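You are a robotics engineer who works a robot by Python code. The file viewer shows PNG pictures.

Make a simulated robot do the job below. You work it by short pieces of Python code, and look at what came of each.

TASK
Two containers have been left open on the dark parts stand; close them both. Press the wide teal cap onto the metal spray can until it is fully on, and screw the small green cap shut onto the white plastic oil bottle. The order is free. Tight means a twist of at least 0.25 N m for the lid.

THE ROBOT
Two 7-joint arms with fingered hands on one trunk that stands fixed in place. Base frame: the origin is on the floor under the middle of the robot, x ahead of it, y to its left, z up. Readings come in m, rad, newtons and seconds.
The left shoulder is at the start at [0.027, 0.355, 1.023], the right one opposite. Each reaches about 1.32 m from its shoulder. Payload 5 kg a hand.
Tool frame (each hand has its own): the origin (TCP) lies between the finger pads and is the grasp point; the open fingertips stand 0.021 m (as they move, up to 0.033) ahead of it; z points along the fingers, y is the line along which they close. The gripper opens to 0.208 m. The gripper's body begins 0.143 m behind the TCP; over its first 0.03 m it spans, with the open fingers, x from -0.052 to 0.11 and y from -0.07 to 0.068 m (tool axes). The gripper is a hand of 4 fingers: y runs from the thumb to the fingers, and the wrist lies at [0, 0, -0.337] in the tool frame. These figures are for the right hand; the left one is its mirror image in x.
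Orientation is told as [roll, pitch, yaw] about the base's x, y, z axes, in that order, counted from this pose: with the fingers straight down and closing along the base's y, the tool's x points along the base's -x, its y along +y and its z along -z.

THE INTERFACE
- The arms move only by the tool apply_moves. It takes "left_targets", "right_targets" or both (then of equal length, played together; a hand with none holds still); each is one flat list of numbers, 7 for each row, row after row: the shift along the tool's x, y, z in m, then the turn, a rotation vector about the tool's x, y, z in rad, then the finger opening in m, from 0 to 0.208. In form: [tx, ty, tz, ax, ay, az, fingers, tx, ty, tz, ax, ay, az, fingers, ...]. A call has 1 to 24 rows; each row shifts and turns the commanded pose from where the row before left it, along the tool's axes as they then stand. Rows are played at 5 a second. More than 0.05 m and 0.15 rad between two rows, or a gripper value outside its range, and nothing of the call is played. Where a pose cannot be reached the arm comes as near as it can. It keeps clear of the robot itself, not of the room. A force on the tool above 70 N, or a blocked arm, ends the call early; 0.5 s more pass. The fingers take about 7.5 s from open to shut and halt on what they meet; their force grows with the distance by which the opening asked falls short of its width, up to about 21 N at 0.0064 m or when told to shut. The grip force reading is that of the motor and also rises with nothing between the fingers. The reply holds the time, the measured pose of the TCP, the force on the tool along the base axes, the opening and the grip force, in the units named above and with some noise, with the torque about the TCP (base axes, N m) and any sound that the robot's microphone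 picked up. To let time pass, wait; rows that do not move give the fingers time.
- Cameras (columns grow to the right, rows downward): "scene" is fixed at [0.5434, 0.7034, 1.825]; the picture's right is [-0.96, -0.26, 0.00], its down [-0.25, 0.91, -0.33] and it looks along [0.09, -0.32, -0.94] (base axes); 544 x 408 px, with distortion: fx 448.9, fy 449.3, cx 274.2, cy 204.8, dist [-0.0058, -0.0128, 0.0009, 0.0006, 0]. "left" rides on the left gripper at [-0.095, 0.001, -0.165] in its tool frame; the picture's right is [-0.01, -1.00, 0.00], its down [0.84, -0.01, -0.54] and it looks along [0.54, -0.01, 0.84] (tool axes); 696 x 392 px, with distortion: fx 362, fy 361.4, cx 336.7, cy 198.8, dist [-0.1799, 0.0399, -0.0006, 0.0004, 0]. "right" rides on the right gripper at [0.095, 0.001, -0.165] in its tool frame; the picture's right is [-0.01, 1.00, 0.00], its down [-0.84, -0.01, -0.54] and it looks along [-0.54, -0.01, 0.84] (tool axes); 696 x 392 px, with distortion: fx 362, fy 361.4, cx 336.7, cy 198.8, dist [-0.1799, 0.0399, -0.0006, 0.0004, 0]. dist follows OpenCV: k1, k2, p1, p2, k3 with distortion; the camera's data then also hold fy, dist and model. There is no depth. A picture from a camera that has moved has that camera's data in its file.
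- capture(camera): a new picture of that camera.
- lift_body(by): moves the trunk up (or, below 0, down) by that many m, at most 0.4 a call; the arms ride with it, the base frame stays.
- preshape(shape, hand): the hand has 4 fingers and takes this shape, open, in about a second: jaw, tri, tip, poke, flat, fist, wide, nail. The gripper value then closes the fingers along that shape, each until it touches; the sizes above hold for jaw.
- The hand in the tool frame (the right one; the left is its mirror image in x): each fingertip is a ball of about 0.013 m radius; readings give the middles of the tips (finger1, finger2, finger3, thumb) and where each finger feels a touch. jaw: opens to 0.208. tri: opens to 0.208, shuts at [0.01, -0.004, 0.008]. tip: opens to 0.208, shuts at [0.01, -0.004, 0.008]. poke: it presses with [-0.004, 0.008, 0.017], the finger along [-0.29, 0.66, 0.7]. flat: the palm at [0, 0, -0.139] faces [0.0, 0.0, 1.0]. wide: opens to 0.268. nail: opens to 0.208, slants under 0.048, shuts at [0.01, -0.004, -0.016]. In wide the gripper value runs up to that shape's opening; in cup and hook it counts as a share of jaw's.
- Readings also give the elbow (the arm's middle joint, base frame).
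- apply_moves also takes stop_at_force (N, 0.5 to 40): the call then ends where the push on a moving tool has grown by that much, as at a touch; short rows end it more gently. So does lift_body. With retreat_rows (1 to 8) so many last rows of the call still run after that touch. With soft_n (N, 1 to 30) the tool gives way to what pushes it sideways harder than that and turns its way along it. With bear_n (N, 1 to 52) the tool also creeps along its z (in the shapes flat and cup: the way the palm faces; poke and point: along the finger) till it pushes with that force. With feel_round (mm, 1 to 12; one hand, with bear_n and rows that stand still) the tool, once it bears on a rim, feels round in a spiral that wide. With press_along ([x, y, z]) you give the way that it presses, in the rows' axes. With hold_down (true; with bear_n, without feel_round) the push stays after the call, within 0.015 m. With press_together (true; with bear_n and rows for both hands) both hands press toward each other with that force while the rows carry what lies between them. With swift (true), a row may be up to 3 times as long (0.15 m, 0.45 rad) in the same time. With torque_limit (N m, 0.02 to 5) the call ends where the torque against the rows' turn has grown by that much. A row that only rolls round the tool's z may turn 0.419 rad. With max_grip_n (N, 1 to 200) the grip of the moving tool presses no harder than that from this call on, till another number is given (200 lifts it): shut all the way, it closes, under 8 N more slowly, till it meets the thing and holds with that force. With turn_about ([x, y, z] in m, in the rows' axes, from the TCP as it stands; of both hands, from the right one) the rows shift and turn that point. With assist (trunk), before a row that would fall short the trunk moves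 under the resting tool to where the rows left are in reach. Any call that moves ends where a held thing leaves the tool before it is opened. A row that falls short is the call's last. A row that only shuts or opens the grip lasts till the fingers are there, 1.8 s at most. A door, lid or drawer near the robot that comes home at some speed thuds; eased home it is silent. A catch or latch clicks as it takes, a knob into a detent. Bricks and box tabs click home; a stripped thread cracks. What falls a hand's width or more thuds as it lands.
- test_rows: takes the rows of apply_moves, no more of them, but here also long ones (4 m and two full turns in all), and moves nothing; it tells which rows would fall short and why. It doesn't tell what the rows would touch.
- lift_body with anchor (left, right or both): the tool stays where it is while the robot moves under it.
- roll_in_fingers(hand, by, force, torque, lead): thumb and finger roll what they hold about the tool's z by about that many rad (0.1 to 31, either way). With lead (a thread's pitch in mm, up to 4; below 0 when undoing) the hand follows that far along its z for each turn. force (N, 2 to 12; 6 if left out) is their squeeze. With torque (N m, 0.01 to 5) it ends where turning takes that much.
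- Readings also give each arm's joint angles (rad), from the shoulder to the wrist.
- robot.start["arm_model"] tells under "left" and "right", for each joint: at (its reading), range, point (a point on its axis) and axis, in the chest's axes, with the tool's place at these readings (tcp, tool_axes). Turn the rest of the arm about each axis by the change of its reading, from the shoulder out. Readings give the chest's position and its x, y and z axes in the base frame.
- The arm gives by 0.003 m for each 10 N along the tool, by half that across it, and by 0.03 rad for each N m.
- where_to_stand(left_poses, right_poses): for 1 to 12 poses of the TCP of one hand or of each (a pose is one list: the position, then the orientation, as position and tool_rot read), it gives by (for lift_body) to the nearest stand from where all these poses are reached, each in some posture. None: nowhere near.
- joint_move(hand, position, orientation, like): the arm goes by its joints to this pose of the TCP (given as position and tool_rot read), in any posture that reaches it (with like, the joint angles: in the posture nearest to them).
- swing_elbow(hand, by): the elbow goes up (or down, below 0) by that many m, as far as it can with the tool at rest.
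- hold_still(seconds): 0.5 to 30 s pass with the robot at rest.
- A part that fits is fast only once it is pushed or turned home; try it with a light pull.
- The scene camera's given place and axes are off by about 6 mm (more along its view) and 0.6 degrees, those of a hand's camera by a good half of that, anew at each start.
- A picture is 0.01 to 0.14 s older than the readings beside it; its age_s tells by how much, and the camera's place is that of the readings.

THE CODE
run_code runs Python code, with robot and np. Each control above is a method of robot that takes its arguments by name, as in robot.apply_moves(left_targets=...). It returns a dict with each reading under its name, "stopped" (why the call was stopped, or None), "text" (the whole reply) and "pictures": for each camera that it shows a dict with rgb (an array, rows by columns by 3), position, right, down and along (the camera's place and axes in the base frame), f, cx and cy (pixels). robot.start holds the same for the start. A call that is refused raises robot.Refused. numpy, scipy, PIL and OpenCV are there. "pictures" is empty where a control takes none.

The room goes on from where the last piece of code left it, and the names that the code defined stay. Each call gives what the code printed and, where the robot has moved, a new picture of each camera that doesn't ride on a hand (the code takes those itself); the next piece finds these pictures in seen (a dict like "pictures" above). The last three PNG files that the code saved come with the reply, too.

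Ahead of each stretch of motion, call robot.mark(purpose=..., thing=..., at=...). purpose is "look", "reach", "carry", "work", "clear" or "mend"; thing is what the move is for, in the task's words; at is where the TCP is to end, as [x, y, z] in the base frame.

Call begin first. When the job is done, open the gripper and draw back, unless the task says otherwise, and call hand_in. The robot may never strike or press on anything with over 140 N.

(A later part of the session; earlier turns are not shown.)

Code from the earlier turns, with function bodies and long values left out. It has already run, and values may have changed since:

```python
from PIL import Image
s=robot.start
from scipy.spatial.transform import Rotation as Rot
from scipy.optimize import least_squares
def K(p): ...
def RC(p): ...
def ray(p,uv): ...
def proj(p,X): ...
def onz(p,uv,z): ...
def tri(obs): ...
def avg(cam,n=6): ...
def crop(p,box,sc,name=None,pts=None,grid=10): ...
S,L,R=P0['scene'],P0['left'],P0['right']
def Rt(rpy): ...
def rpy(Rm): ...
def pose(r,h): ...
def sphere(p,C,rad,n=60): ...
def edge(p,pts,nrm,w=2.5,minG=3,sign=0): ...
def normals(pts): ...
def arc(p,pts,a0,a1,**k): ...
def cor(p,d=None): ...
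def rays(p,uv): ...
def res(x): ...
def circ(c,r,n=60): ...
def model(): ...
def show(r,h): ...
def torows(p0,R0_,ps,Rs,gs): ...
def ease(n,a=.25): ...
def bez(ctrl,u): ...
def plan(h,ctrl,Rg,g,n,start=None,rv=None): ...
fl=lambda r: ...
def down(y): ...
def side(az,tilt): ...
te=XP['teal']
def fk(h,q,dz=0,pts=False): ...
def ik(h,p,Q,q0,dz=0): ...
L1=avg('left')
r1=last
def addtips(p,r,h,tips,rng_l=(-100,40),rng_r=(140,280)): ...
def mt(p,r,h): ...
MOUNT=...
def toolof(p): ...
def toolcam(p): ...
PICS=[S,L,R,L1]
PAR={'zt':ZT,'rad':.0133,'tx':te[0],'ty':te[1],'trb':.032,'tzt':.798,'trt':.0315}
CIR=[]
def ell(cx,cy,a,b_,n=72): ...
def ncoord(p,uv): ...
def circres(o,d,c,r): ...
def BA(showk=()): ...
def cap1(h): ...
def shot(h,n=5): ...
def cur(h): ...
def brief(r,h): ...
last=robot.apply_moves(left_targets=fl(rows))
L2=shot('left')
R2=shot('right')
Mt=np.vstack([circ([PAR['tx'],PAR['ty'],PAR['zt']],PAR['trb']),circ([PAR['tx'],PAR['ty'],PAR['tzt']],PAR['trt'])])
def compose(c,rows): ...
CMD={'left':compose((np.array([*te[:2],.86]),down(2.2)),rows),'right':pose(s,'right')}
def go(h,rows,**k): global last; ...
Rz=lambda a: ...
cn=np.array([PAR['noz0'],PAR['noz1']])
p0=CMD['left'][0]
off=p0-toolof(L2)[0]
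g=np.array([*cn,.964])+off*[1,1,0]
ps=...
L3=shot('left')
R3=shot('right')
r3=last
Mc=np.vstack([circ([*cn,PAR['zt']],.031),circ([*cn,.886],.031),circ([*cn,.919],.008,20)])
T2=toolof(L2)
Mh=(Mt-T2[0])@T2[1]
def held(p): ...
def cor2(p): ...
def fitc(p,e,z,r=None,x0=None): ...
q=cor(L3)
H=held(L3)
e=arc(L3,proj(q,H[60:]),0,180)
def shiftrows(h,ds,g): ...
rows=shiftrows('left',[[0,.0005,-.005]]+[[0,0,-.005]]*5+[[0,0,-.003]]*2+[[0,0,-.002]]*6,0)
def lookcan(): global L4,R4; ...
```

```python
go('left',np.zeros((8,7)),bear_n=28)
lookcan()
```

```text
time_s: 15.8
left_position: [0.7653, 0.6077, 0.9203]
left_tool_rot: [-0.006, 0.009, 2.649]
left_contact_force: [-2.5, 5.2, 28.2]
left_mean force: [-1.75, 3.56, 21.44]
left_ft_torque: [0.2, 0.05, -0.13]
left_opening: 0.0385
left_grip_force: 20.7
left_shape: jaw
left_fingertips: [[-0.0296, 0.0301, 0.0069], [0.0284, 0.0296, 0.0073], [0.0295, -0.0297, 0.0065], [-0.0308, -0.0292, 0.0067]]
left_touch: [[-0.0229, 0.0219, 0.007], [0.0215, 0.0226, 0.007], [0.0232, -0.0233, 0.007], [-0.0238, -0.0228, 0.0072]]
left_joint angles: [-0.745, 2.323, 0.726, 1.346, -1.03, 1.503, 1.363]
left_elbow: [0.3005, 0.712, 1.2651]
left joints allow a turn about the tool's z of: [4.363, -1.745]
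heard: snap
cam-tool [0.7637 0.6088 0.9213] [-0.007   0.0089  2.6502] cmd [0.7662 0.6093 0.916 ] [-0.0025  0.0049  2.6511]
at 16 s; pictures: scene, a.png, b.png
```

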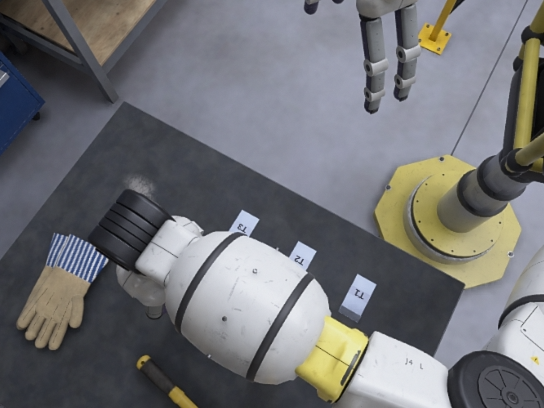

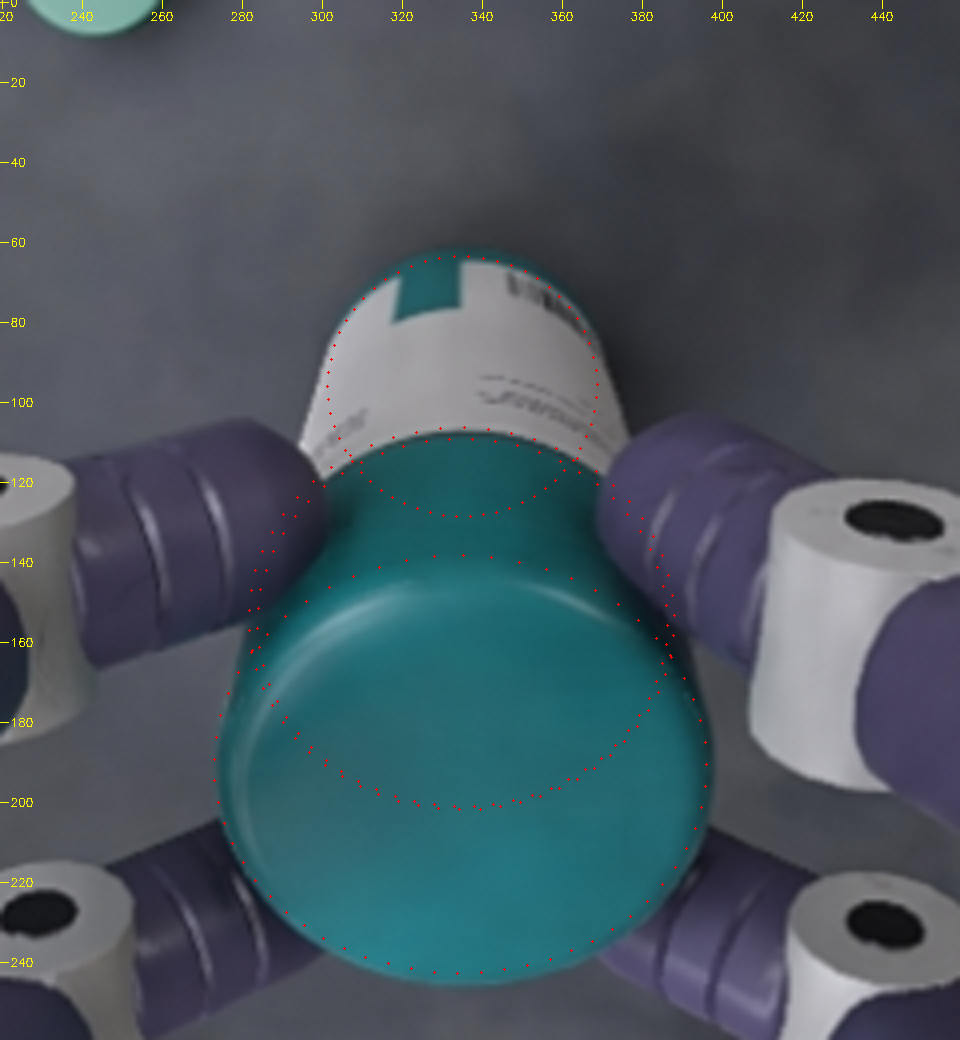

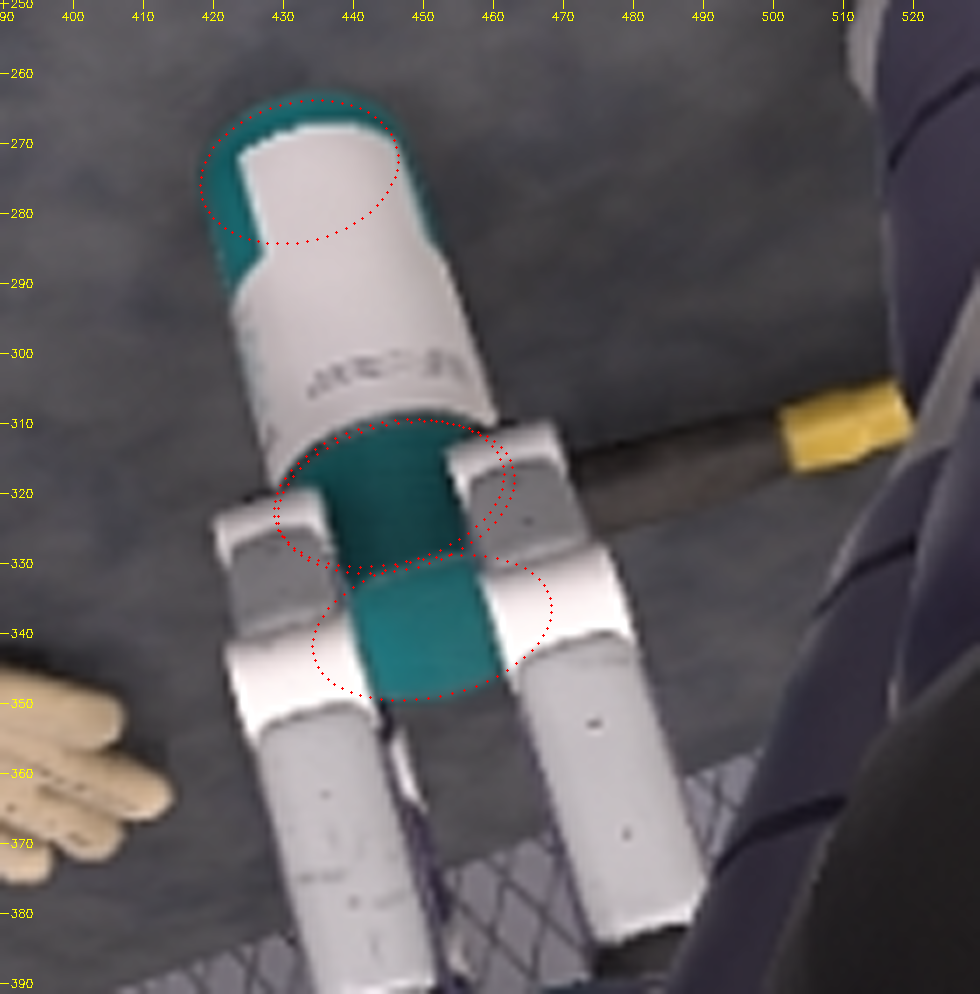

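```python
a=crop(R4,(420,290,475,355),12);b_=crop(R,(420,290,475,355),12)
Image.fromarray(np.hstack([a,b_])).save('a.png')
r=robot.test_rows(left_targets=[0]*7);print(r['text']);print(r.keys())
print(cur('left')[0])
```

```text
every row is in reach
left fingertips at the last pose, as now bent (base frame): [[0.725, 0.596, 0.9], [0.777, 0.57, 0.9], [0.805, 0.622, 0.901], [0.751, 0.649, 0.9]]
dict_keys(['stopped', 'text', 'every row is in reach', 'left fingertips at the last pose, as now bent (base frame)', 'pictures'])
[0.7637 0.6088 0.9213]
at 16 s; pictures: scene, a.png
```

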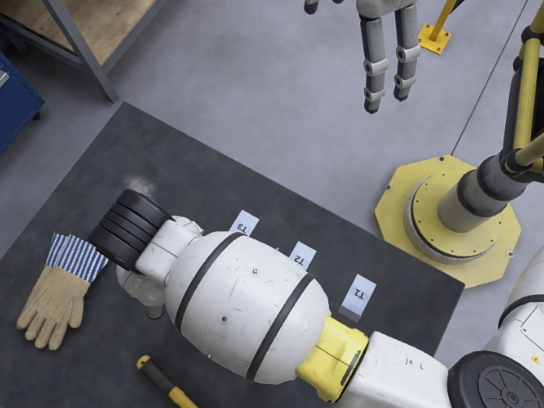

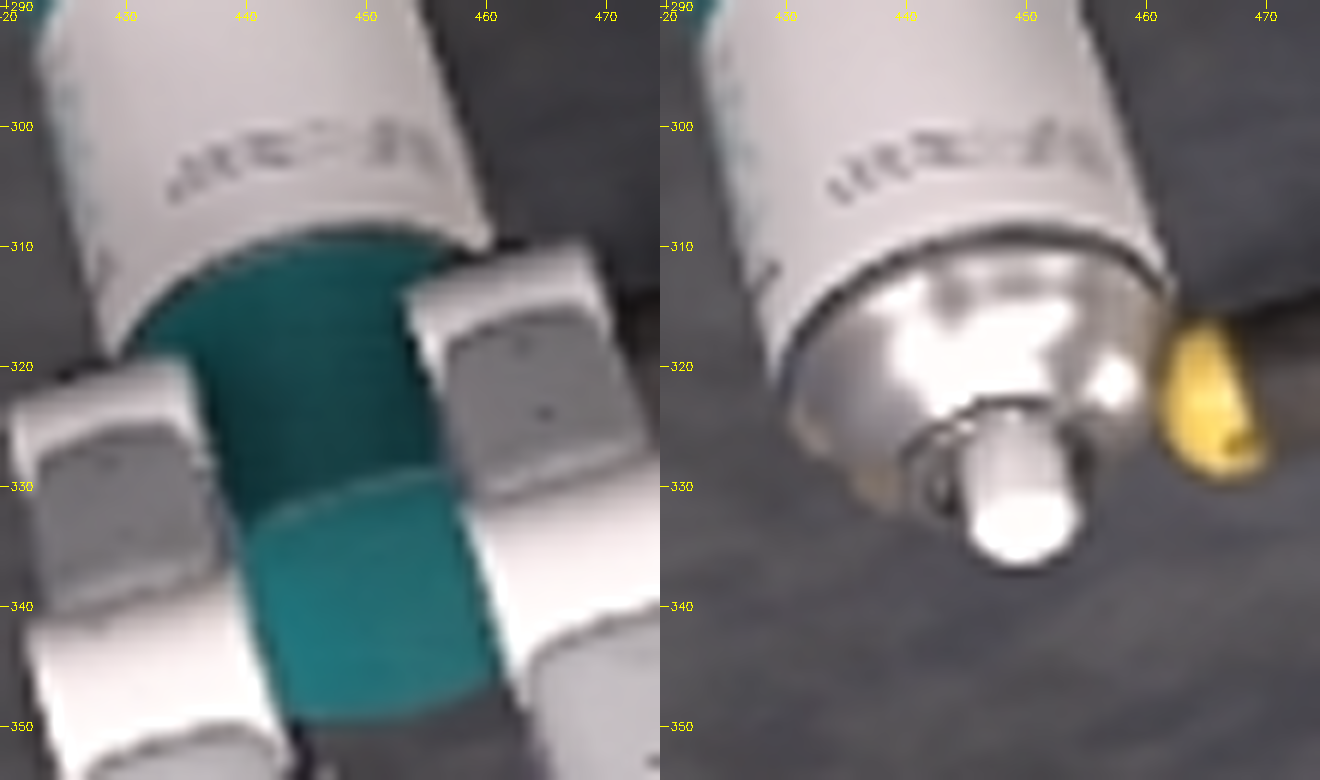

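```python
def sync(h,r=None):
    r=r or last
    tips=np.array(robot.test_rows(**{h+'_targets':[0]*6+[0.]})[h+' fingertips at the last pose, as now bent (base frame)'])
    p=(tips-np.array(r[h+'_fingertips'])@CMD[h][1].T).mean(0);print('sync',p-CMD[h][0],p);CMD[h]=(p,CMD[h][1])
sync('left');L5,R5=L4,R4
go('left',shiftrows('left',[[0,0,-.003]]*2+[[0,0,0]]*2,0))
L4=shot('left');R4=shot('right')
Image.fromarray(np.hstack([crop(R5,(420,290,475,355),12),crop(R4,(420,290,475,355),12)])).save('a.png')
Image.fromarray(np.hstack([crop(L5,(295,50,380,130),8),crop(L4,(295,50,380,130),8)])).save('b.png')
for p in(R,R5,R4):print(p['rgb'][304:314,447:451].mean((1,2)).round(),p['rgb'][344:354,447:451,1].mean(1).round())
```

```text
sync [-0.0011 -0.0001 -0.0089] [0.7651 0.6091 0.9071]
time_s: 16.7
left_position: [0.7655, 0.609, 0.9212]
left_tool_rot: [-0.007, 0.01, 2.651]
left_contact_force: [-1.6, 3.3, 36.8]
left_mean force: [-2.05, 3.95, 36.62]
left_ft_torque: [0.15, 0.08, -0.06]
left_opening: 0.0392
left_grip_force: 20.7
left_shape: jaw
left_fingertips: [[-0.0291, 0.0288, 0.0054], [0.0285, 0.0291, 0.0057], [0.0295, -0.0297, 0.0065], [-0.0308, -0.0292, 0.0067]]
left_touch: [[-0.0223, 0.0214, 0.0077], [0.0218, 0.0225, 0.0062], [0.0235, -0.023, 0.007], [-0.0245, -0.0238, 0.0068]]
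left_joint angles: [-0.745, 2.323, 0.724, 1.347, -1.03, 1.499, 1.365]
left_elbow: [0.3027, 0.7111, 1.2682]
left joints allow a turn about the tool's z of: [4.363, -1.745]
cam-tool [0.7635 0.6079 0.9211] [-0.0053  0.0109  2.6506] cmd [0.7651 0.6091 0.9011] [-0.0025  0.0049  2.6511]
[209. 208. 211. 226. 164.  80. 107. 176. 196. 172.] [80. 79. 77. 77. 78. 82. 81. 81. 77. 74.]
[181. 178. 176. 182. 130.  67.  69.  61.  59.  56.] [115. 113. 113. 113. 111. 104.  80.  76.  71.  70.]
[177. 173. 171. 174. 120.  62.  65.  60.  58.  57.] [113. 111. 110. 110. 107. 100.  78.  74.  69.  69.]
at 17 s; pictures: scene, a.png, b.png
```

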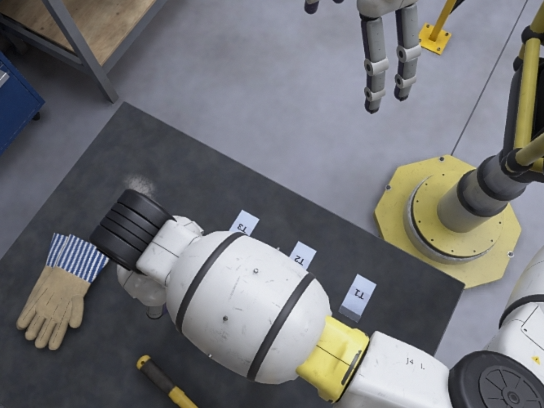

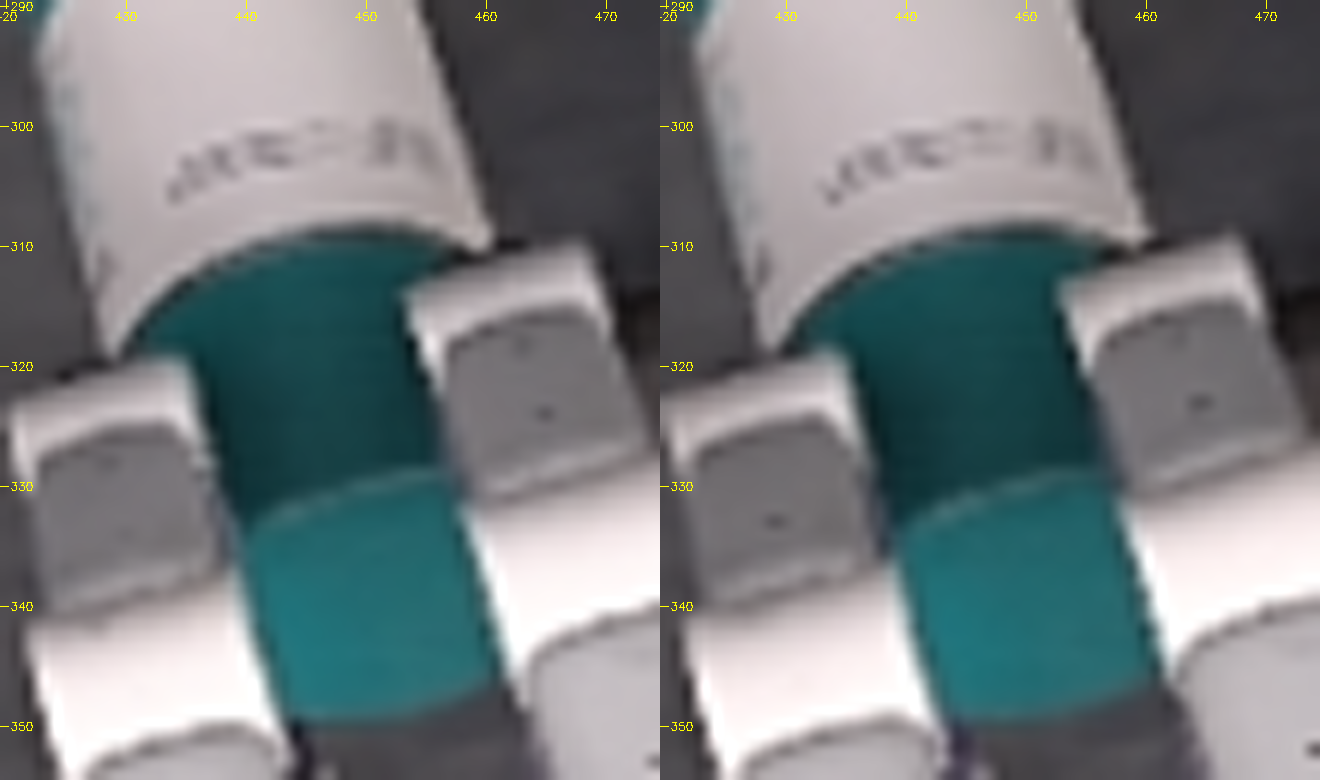

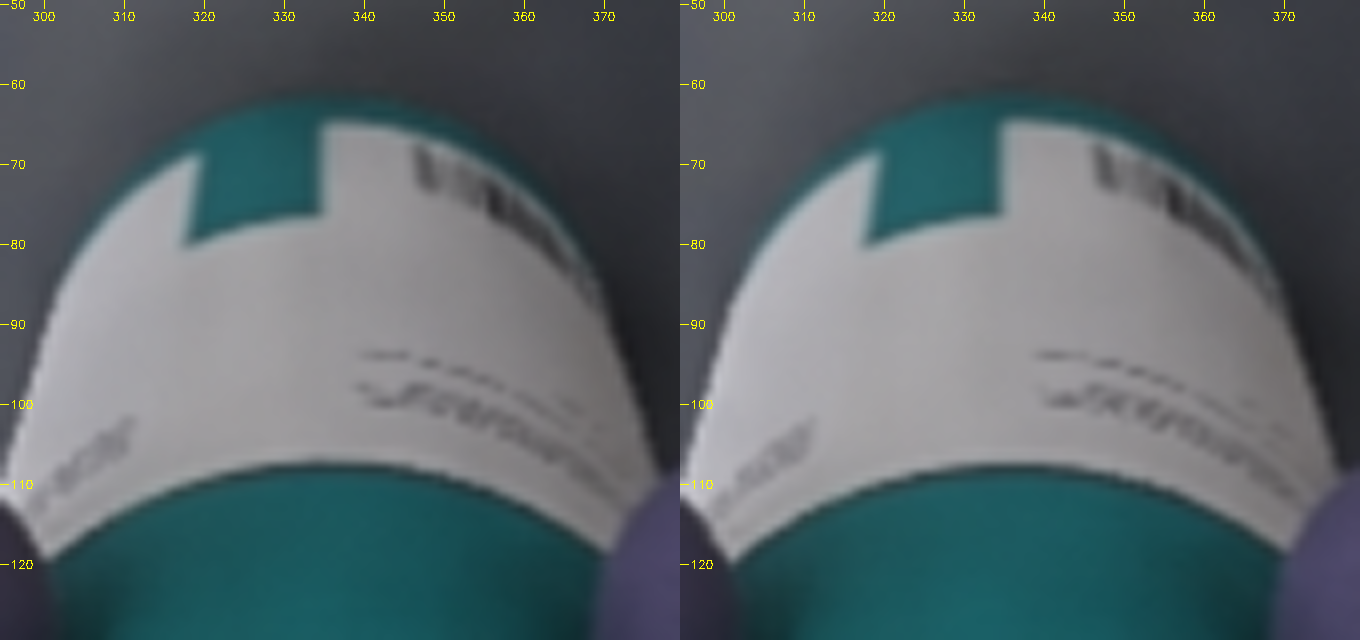

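```python
robot.mark(purpose='work',thing='wide teal cap: light pull to check the fit',at=[.765,.609,.926])
go('left',shiftrows('left',[[0,0,.006],[0,0,.008],[0,0,.007],[0,0,.004]]+[[0,0,0]]*3,0))
L6=shot('left');R6=shot('right')
Image.fromarray(np.hstack([crop(R4,(410,255,475,355),9),crop(R6,(410,255,475,355),9)])).save('a.png')
Image.fromarray(np.hstack([crop(L4,(295,50,380,130),8),crop(L6,(295,50,380,130),8)])).save('b.png')
for p in(R,R4,R6):print(p['rgb'][263:271,434:439].mean((1,2)).round(),p['rgb'][304:314,447:451].mean((1,2)).round(),p['rgb'][344:354,447:451,1].mean(1).round())
```

```text
time_s: 18.4
left_position: [0.7654, 0.6091, 0.9252]
left_tool_rot: [0.001, 0.006, 2.651]
left_contact_force: [-0.7, -0.1, -4.1]
left_mean force: [0.04, 0.06, -2.77]
left_ft_torque: [0.0, 0.0, 0.01]
left_opening: 0.0375
left_grip_force: 20.8
left_shape: jaw
left_fingertips: [[-0.0285, 0.0299, 0.0072], [0.0288, 0.0294, 0.007], [0.0295, -0.0297, 0.0065], [-0.031, -0.0284, 0.0079]]
left_touch: [[-0.0226, 0.0227, 0.0075], [0.0217, 0.0233, 0.0075], [0.0229, -0.0234, 0.0071], [-0.0239, -0.0221, 0.0074]]
left_joint angles: [-0.738, 2.33, 0.719, 1.337, -1.019, 1.508, 1.358]
left_elbow: [0.3022, 0.7088, 1.2704]
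left joints allow a turn about the tool's z of: [4.363, -1.745]
cam-tool [0.7644 0.6079 0.9255] [-0.0005  0.0088  2.6512] cmd [0.7651 0.6091 0.9261] [-0.0025  0.0049  2.6511]
[ 78.  77.  74.  70. 116. 200. 195. 196.] [209. 208. 211. 226. 164.  80. 107. 176. 196. 172.] [80. 79. 77. 77. 78. 82. 81. 81. 77. 74.]
[ 78.  77.  73.  69. 117. 200. 195. 196.] [177. 173. 171. 174. 120.  62.  65.  60.  58.  57.] [113. 111. 110. 110. 107. 100.  78.  74.  69.  69.]
[ 70.  81.  81.  77.  73. 119. 205. 200.] [153. 184. 177. 175. 178. 148.  92.  70.  64.  63.] [113. 113. 113. 112. 110. 109. 105.  95.  76.  69.]
at 18 s; pictures: scene, a.png, b.png
```

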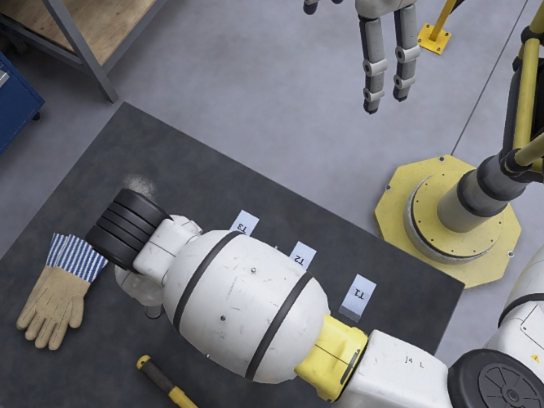

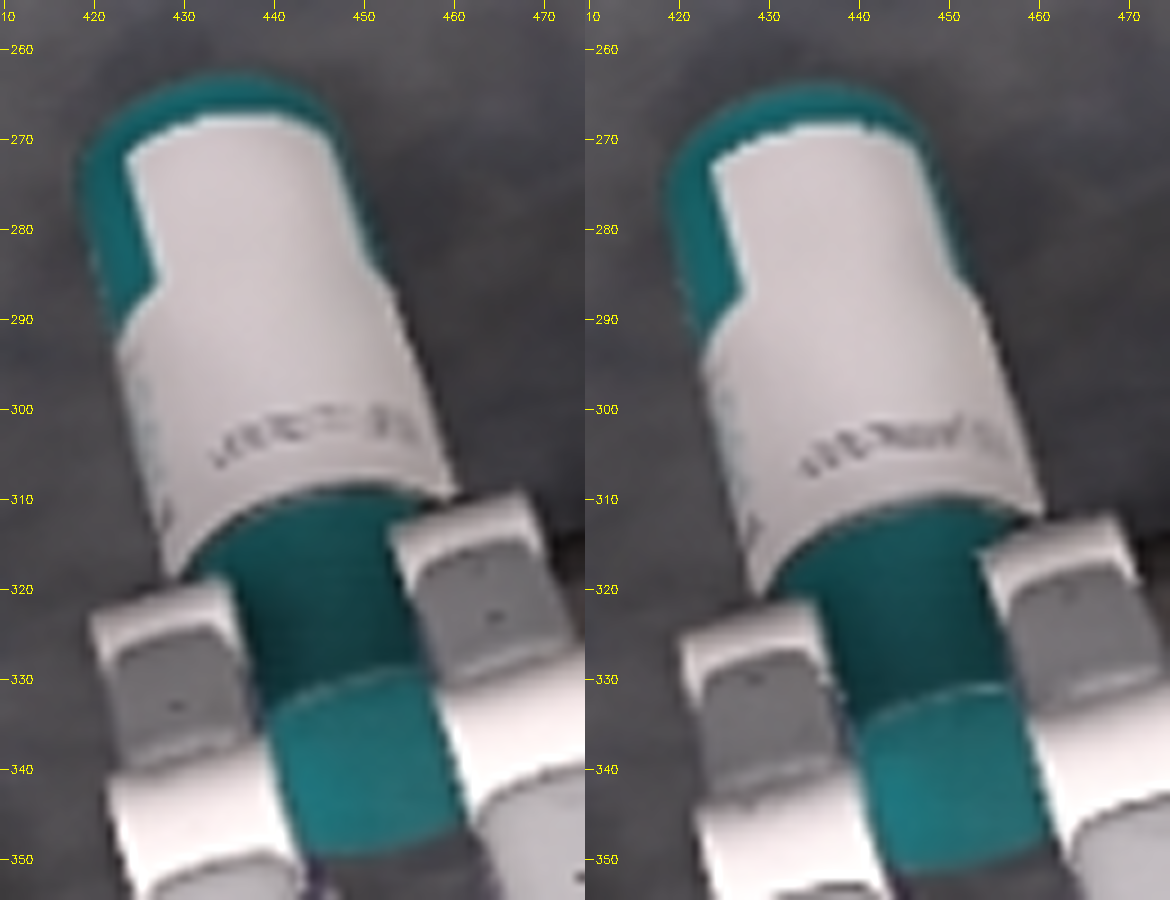

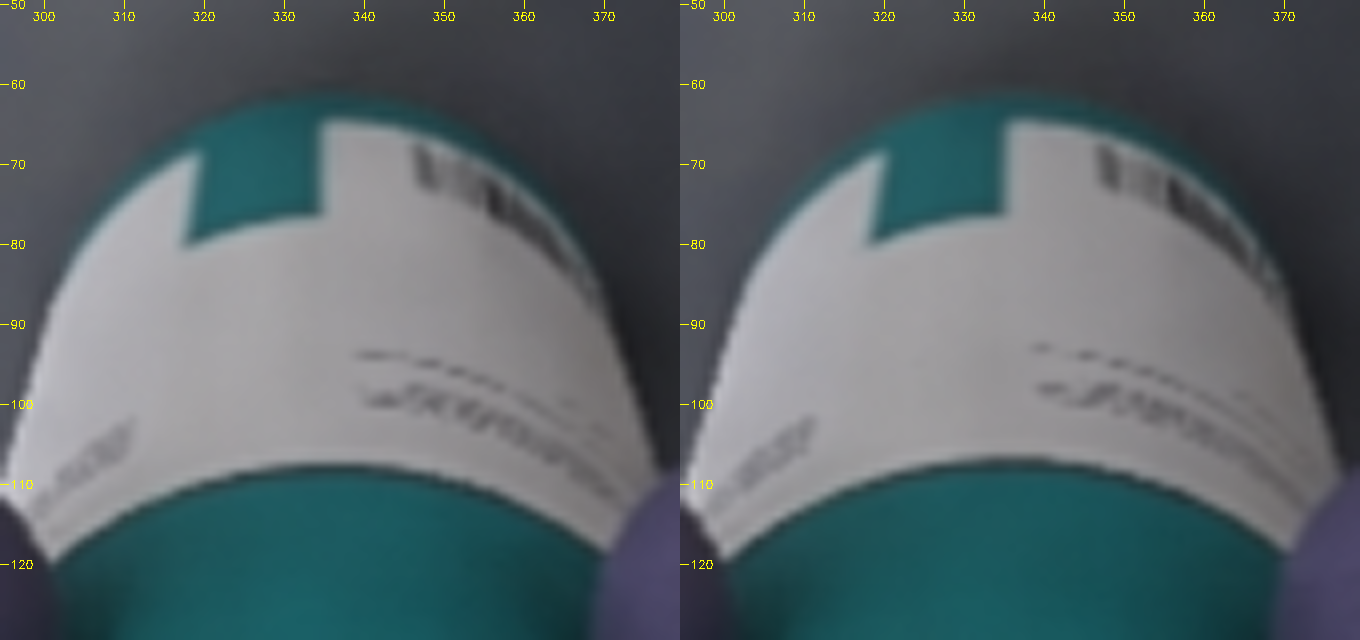

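```python
robot.mark(purpose='clear',thing='wide teal cap on the metal spray can',at=[.765,.609,.98])
rows=np.vstack([shiftrows('left',[[0,0,-.0025],[0,0,-.002]],0),shiftrows('left',[[0,0,0]],.06),shiftrows('left',[[0,0,.008],[0,0,.02],[0,0,.02],[0,0,.01]],.08)])
go('left',rows)
robot.mark(purpose='reach',thing='small green cap',at=[.646,.588,.781])
last=robot.preshape(shape='tri',hand='left');brief(last,'left')
L7=shot('left');R7=shot('right');r7=last
crop(L7,(0,0,696,392),2,'a.png',grid=50);crop(R2,(290,230,520,392),5,'b.png',grid=50);crop(R7,(380,230,560,392),6,'c.png',grid=50);
```

```text
time_s: 20.9
left_position: [0.7649, 0.608, 0.9785]
left_tool_rot: [0.001, 0.006, 2.651]
left_contact_force: [-0.4, 0.4, -1.1]
left_ft_torque: [-0.04, -0.03, 0.0]
left_opening: 0.0799
left_grip_force: 0.0
left_shape: jaw
left_fingertips: [[-0.0291, 0.0527, 0.008], [0.0293, 0.0532, 0.0083], [0.0287, -0.0527, 0.0082], [-0.0285, -0.0525, 0.0078]]
left_joint angles: [-0.707, 2.36, 0.74, 1.272, -0.995, 1.585, 1.332]
left_elbow: [0.299, 0.6966, 1.2867]
left joints allow a turn about the tool's z of: [4.363, -1.745]
cam-tool [0.7636 0.6094 0.9793] [-0.0021  0.0092  2.6502] cmd [0.7651 0.6091 0.9796] [-0.0025  0.0049  2.6511]
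time_s: 21.8
left_position: [0.7652, 0.6094, 0.98]
left_tool_rot: [0.001, 0.006, 2.651]
left_contact_force: [0.0, -0.7, 0.3]
left_ft_torque: [0.03, 0.0, -0.02]
left_opening: 0.1932
left_grip_force: 0.0
left_shape: tri
left_fingertips: [[-0.0286, 0.1163, 0.0083], [0.0292, 0.1158, 0.009], [0.0292, -0.1155, 0.0087], [-0.0282, -0.1149, 0.0085]]
left_joint angles: [-0.707, 2.361, 0.74, 1.271, -0.995, 1.587, 1.332]
left_elbow: [0.2999, 0.6976, 1.2864]
at 22 s; pictures: scene, a.png, b.png, c.png
```

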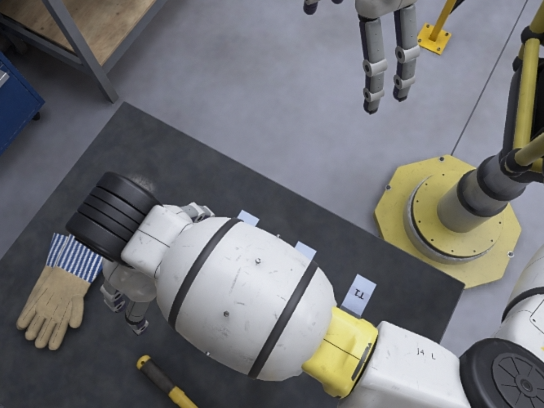

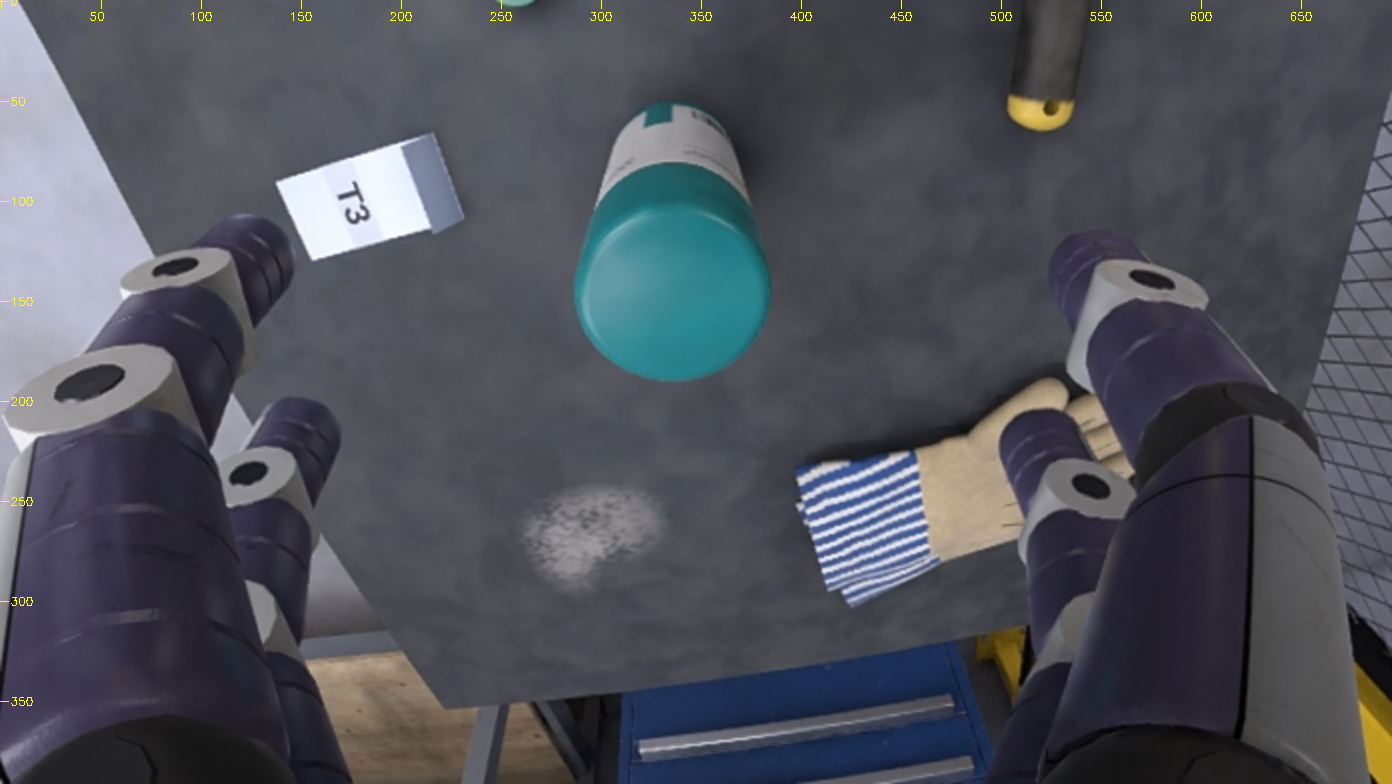

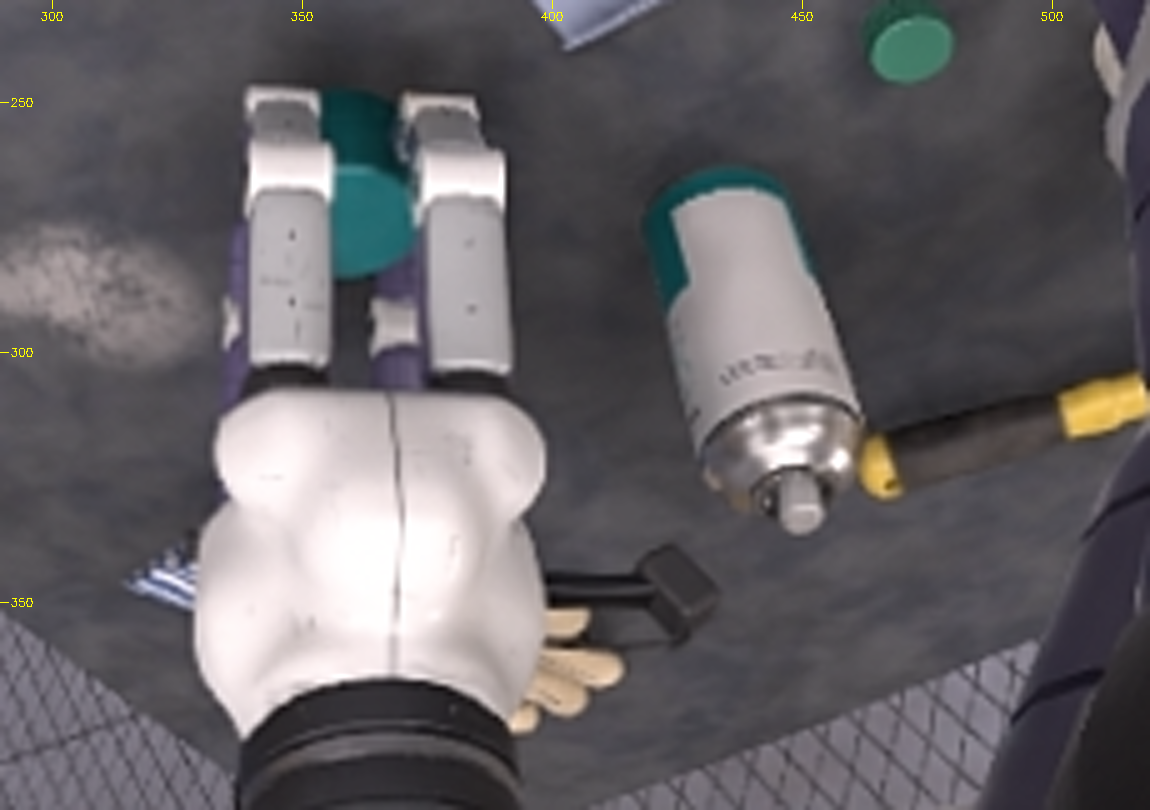

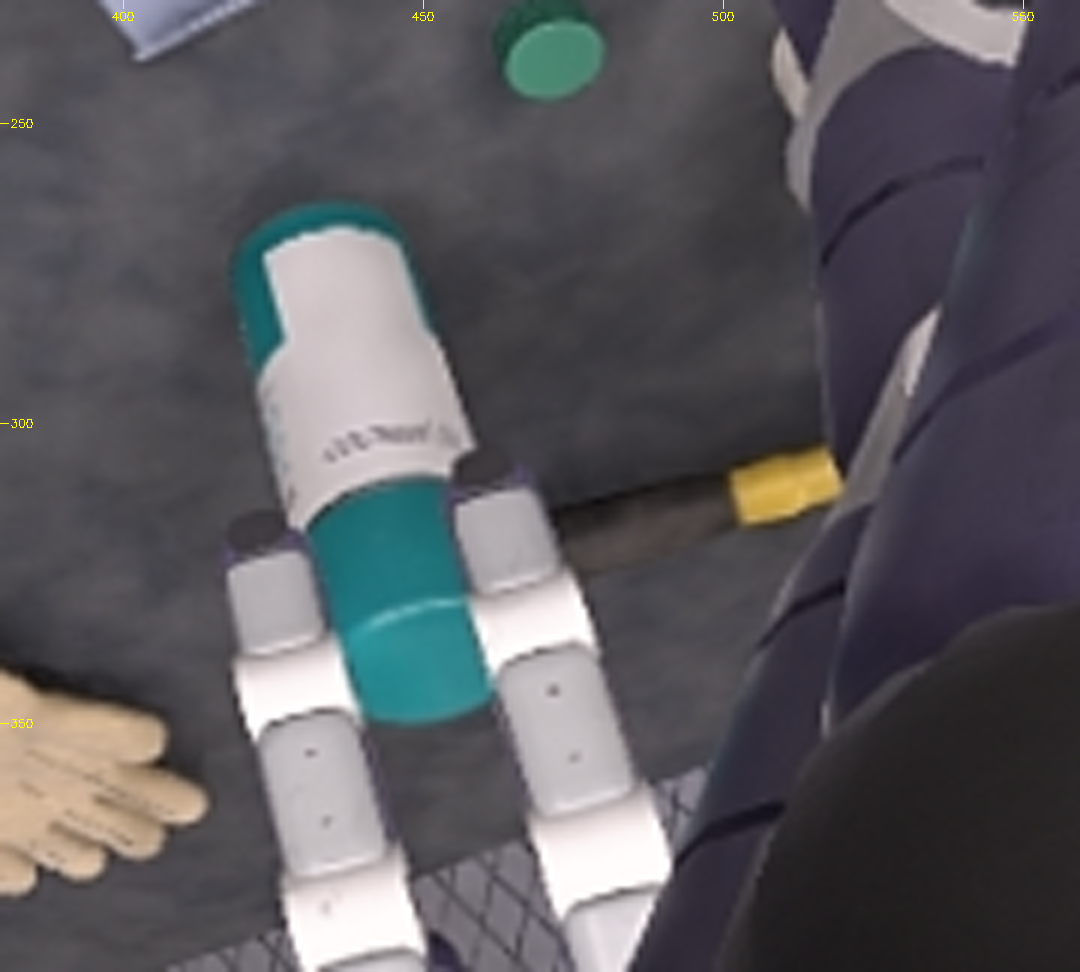

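```python
gc=np.array([PAR['gcap0'],PAR['gcap1']])
rows,ps,Rs=plan('left',[[gc[0]+.005,gc[1]-.008,.97]],down(2.6),.058,14,start=CMD['left'])
go('left',rows)
L8=shot('left');r8=last
crop(L8,(0,0,696,392),2,'a.png',grid=50);
```

```text
max step 0.0112 0.005
time_s: 25.2
left_position: [0.6508, 0.58, 0.9693]
left_tool_rot: [-0.002, -0.001, 2.601]
left_contact_force: [0.8, 0.3, -0.3]
left_ft_torque: [-0.05, 0.0, 0.01]
left_opening: 0.0579
left_grip_force: 0.0
left_shape: tri
left_fingertips: [[-0.0283, 0.041, 0.0086], [0.0287, 0.041, 0.0091], [0.0293, -0.0412, 0.0091], [-0.0287, -0.042, 0.0079]]
left_joint angles: [-0.513, 2.194, 0.698, 1.649, -1.045, 1.588, 1.484]
left_elbow: [0.2148, 0.7533, 1.28]
left joints allow a turn about the tool's z of: [4.538, -1.745]
cam-tool [0.6488 0.5785 0.9695] [-0.003  -0.0014  2.6008] cmd [0.6508 0.5794 0.97  ] [0.  0.  2.6]
at 25 s; pictures: scene, a.png
```

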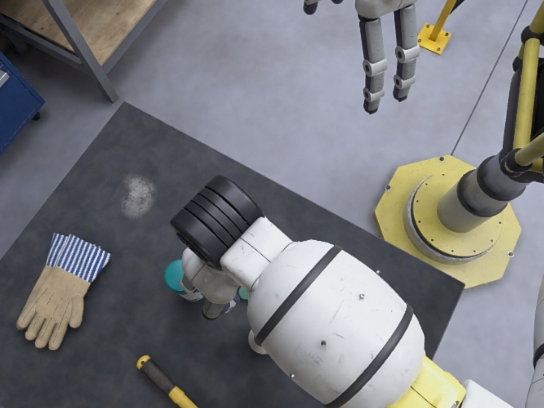

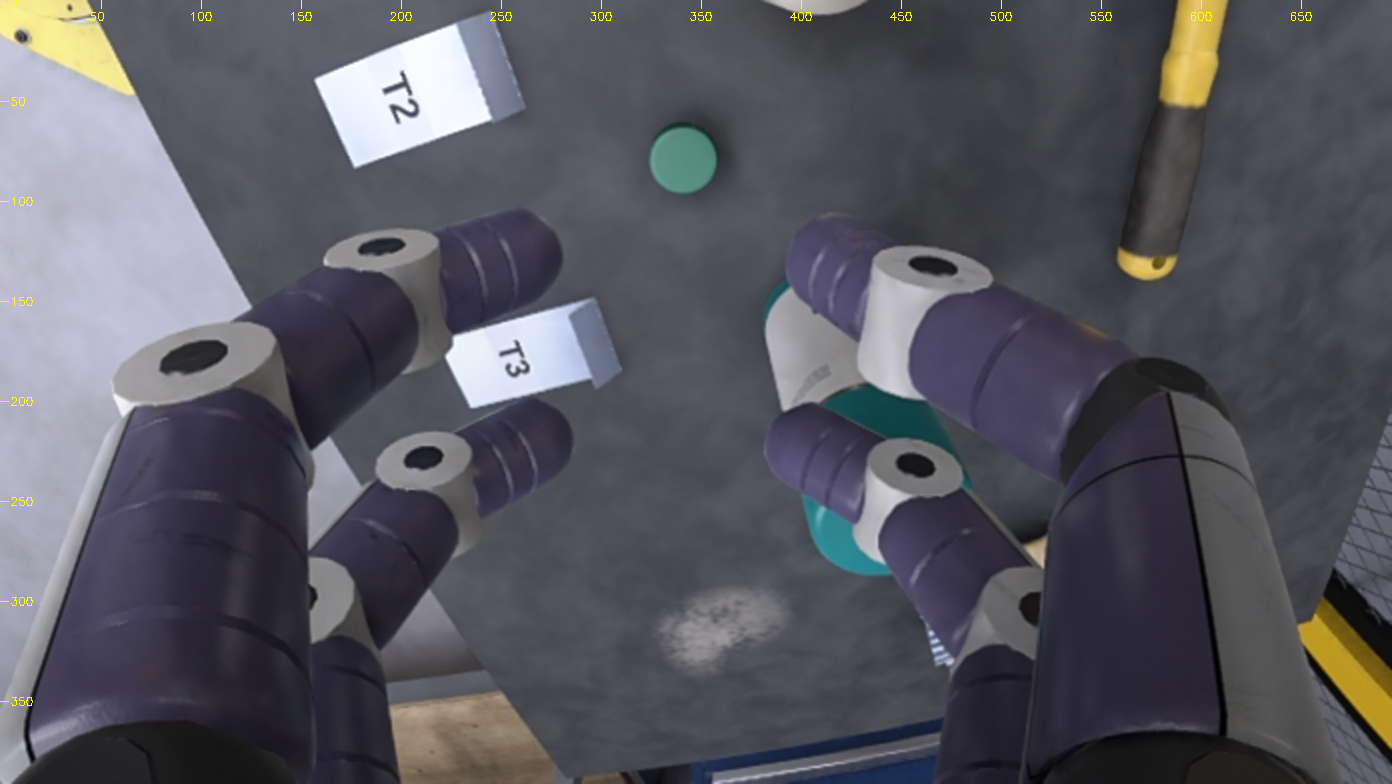

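```python
BIAS={'left':np.array([-.0011,-.0004,.0002]),'right':np.array([0,-.001,0])}
def refit(p,r,cmd=None):
    if p.get('refit'):return p
    h=p['cam'];a=pose(r,h);b_=toolof(p);ps=[a[0],b_[0]-BIAS[h]];Rs=[a[1],b_[1]]
    if cmd is not None:ps.append(cmd[0]);Rs.append(cmd[1])
    t=np.mean(ps,0);Q=Rot.from_matrix(Rs).mean().as_matrix()
    p['position']=t+Q@MOUNT[h][0];p['right'],p['down'],p['along']=(Q@MOUNT[h][1]).T;p['refit']=1;return p
refit(L,s);refit(L1,r1);refit(L3,r3);refit(L7,r7);refit(L8,r8,CMD['left']);refit(R,s)
pts=lambda p:proj(cor(p),[[PAR[k+str(i)] for i in range(3)] for k in('_t3c','_t3d','_t2c','_t2d','gcap','t3a','t3b','t2a','t2b')])
crop(L8,(150,0,370,110),6,'a.png',pts(L8));print(pts(L8),pts(L7))
Image.fromarray(np.hstack([crop(L8,(215,135,320,215),7,pts=pts(L8)),crop(L7,(130,58,235,138),7,pts=pts(L7))])).save('b.png')
Image.fromarray(np.hstack([crop(R,(457,223,487,253),16),crop(L,(572,57,602,87),16),crop(L8,(321,58,361,98),12)])).save('c.png')
```

```text
[[233.8184 203.7309]
 [216.9438 169.8618]
 [175.0015  83.6876]
 [155.1118  38.5273]
 [340.4442  80.1572]
 [309.2112 185.4188]
 [295.4355 148.1583]
 [260.5373  53.2465]
 [243.5165   3.5116]] [[154.8112 130.2235]
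 [136.5133  90.6796]
 [ 94.0459  -5.6571]
 [ 72.7529 -56.3584]
 [256.4726 -14.7948]
 [231.6325 110.2736]
 [214.9711  65.8359]
 [177.5863 -40.3128]
 [160.3193 -94.1163]]
at 25 s; pictures: a.png, b.png, c.png
```

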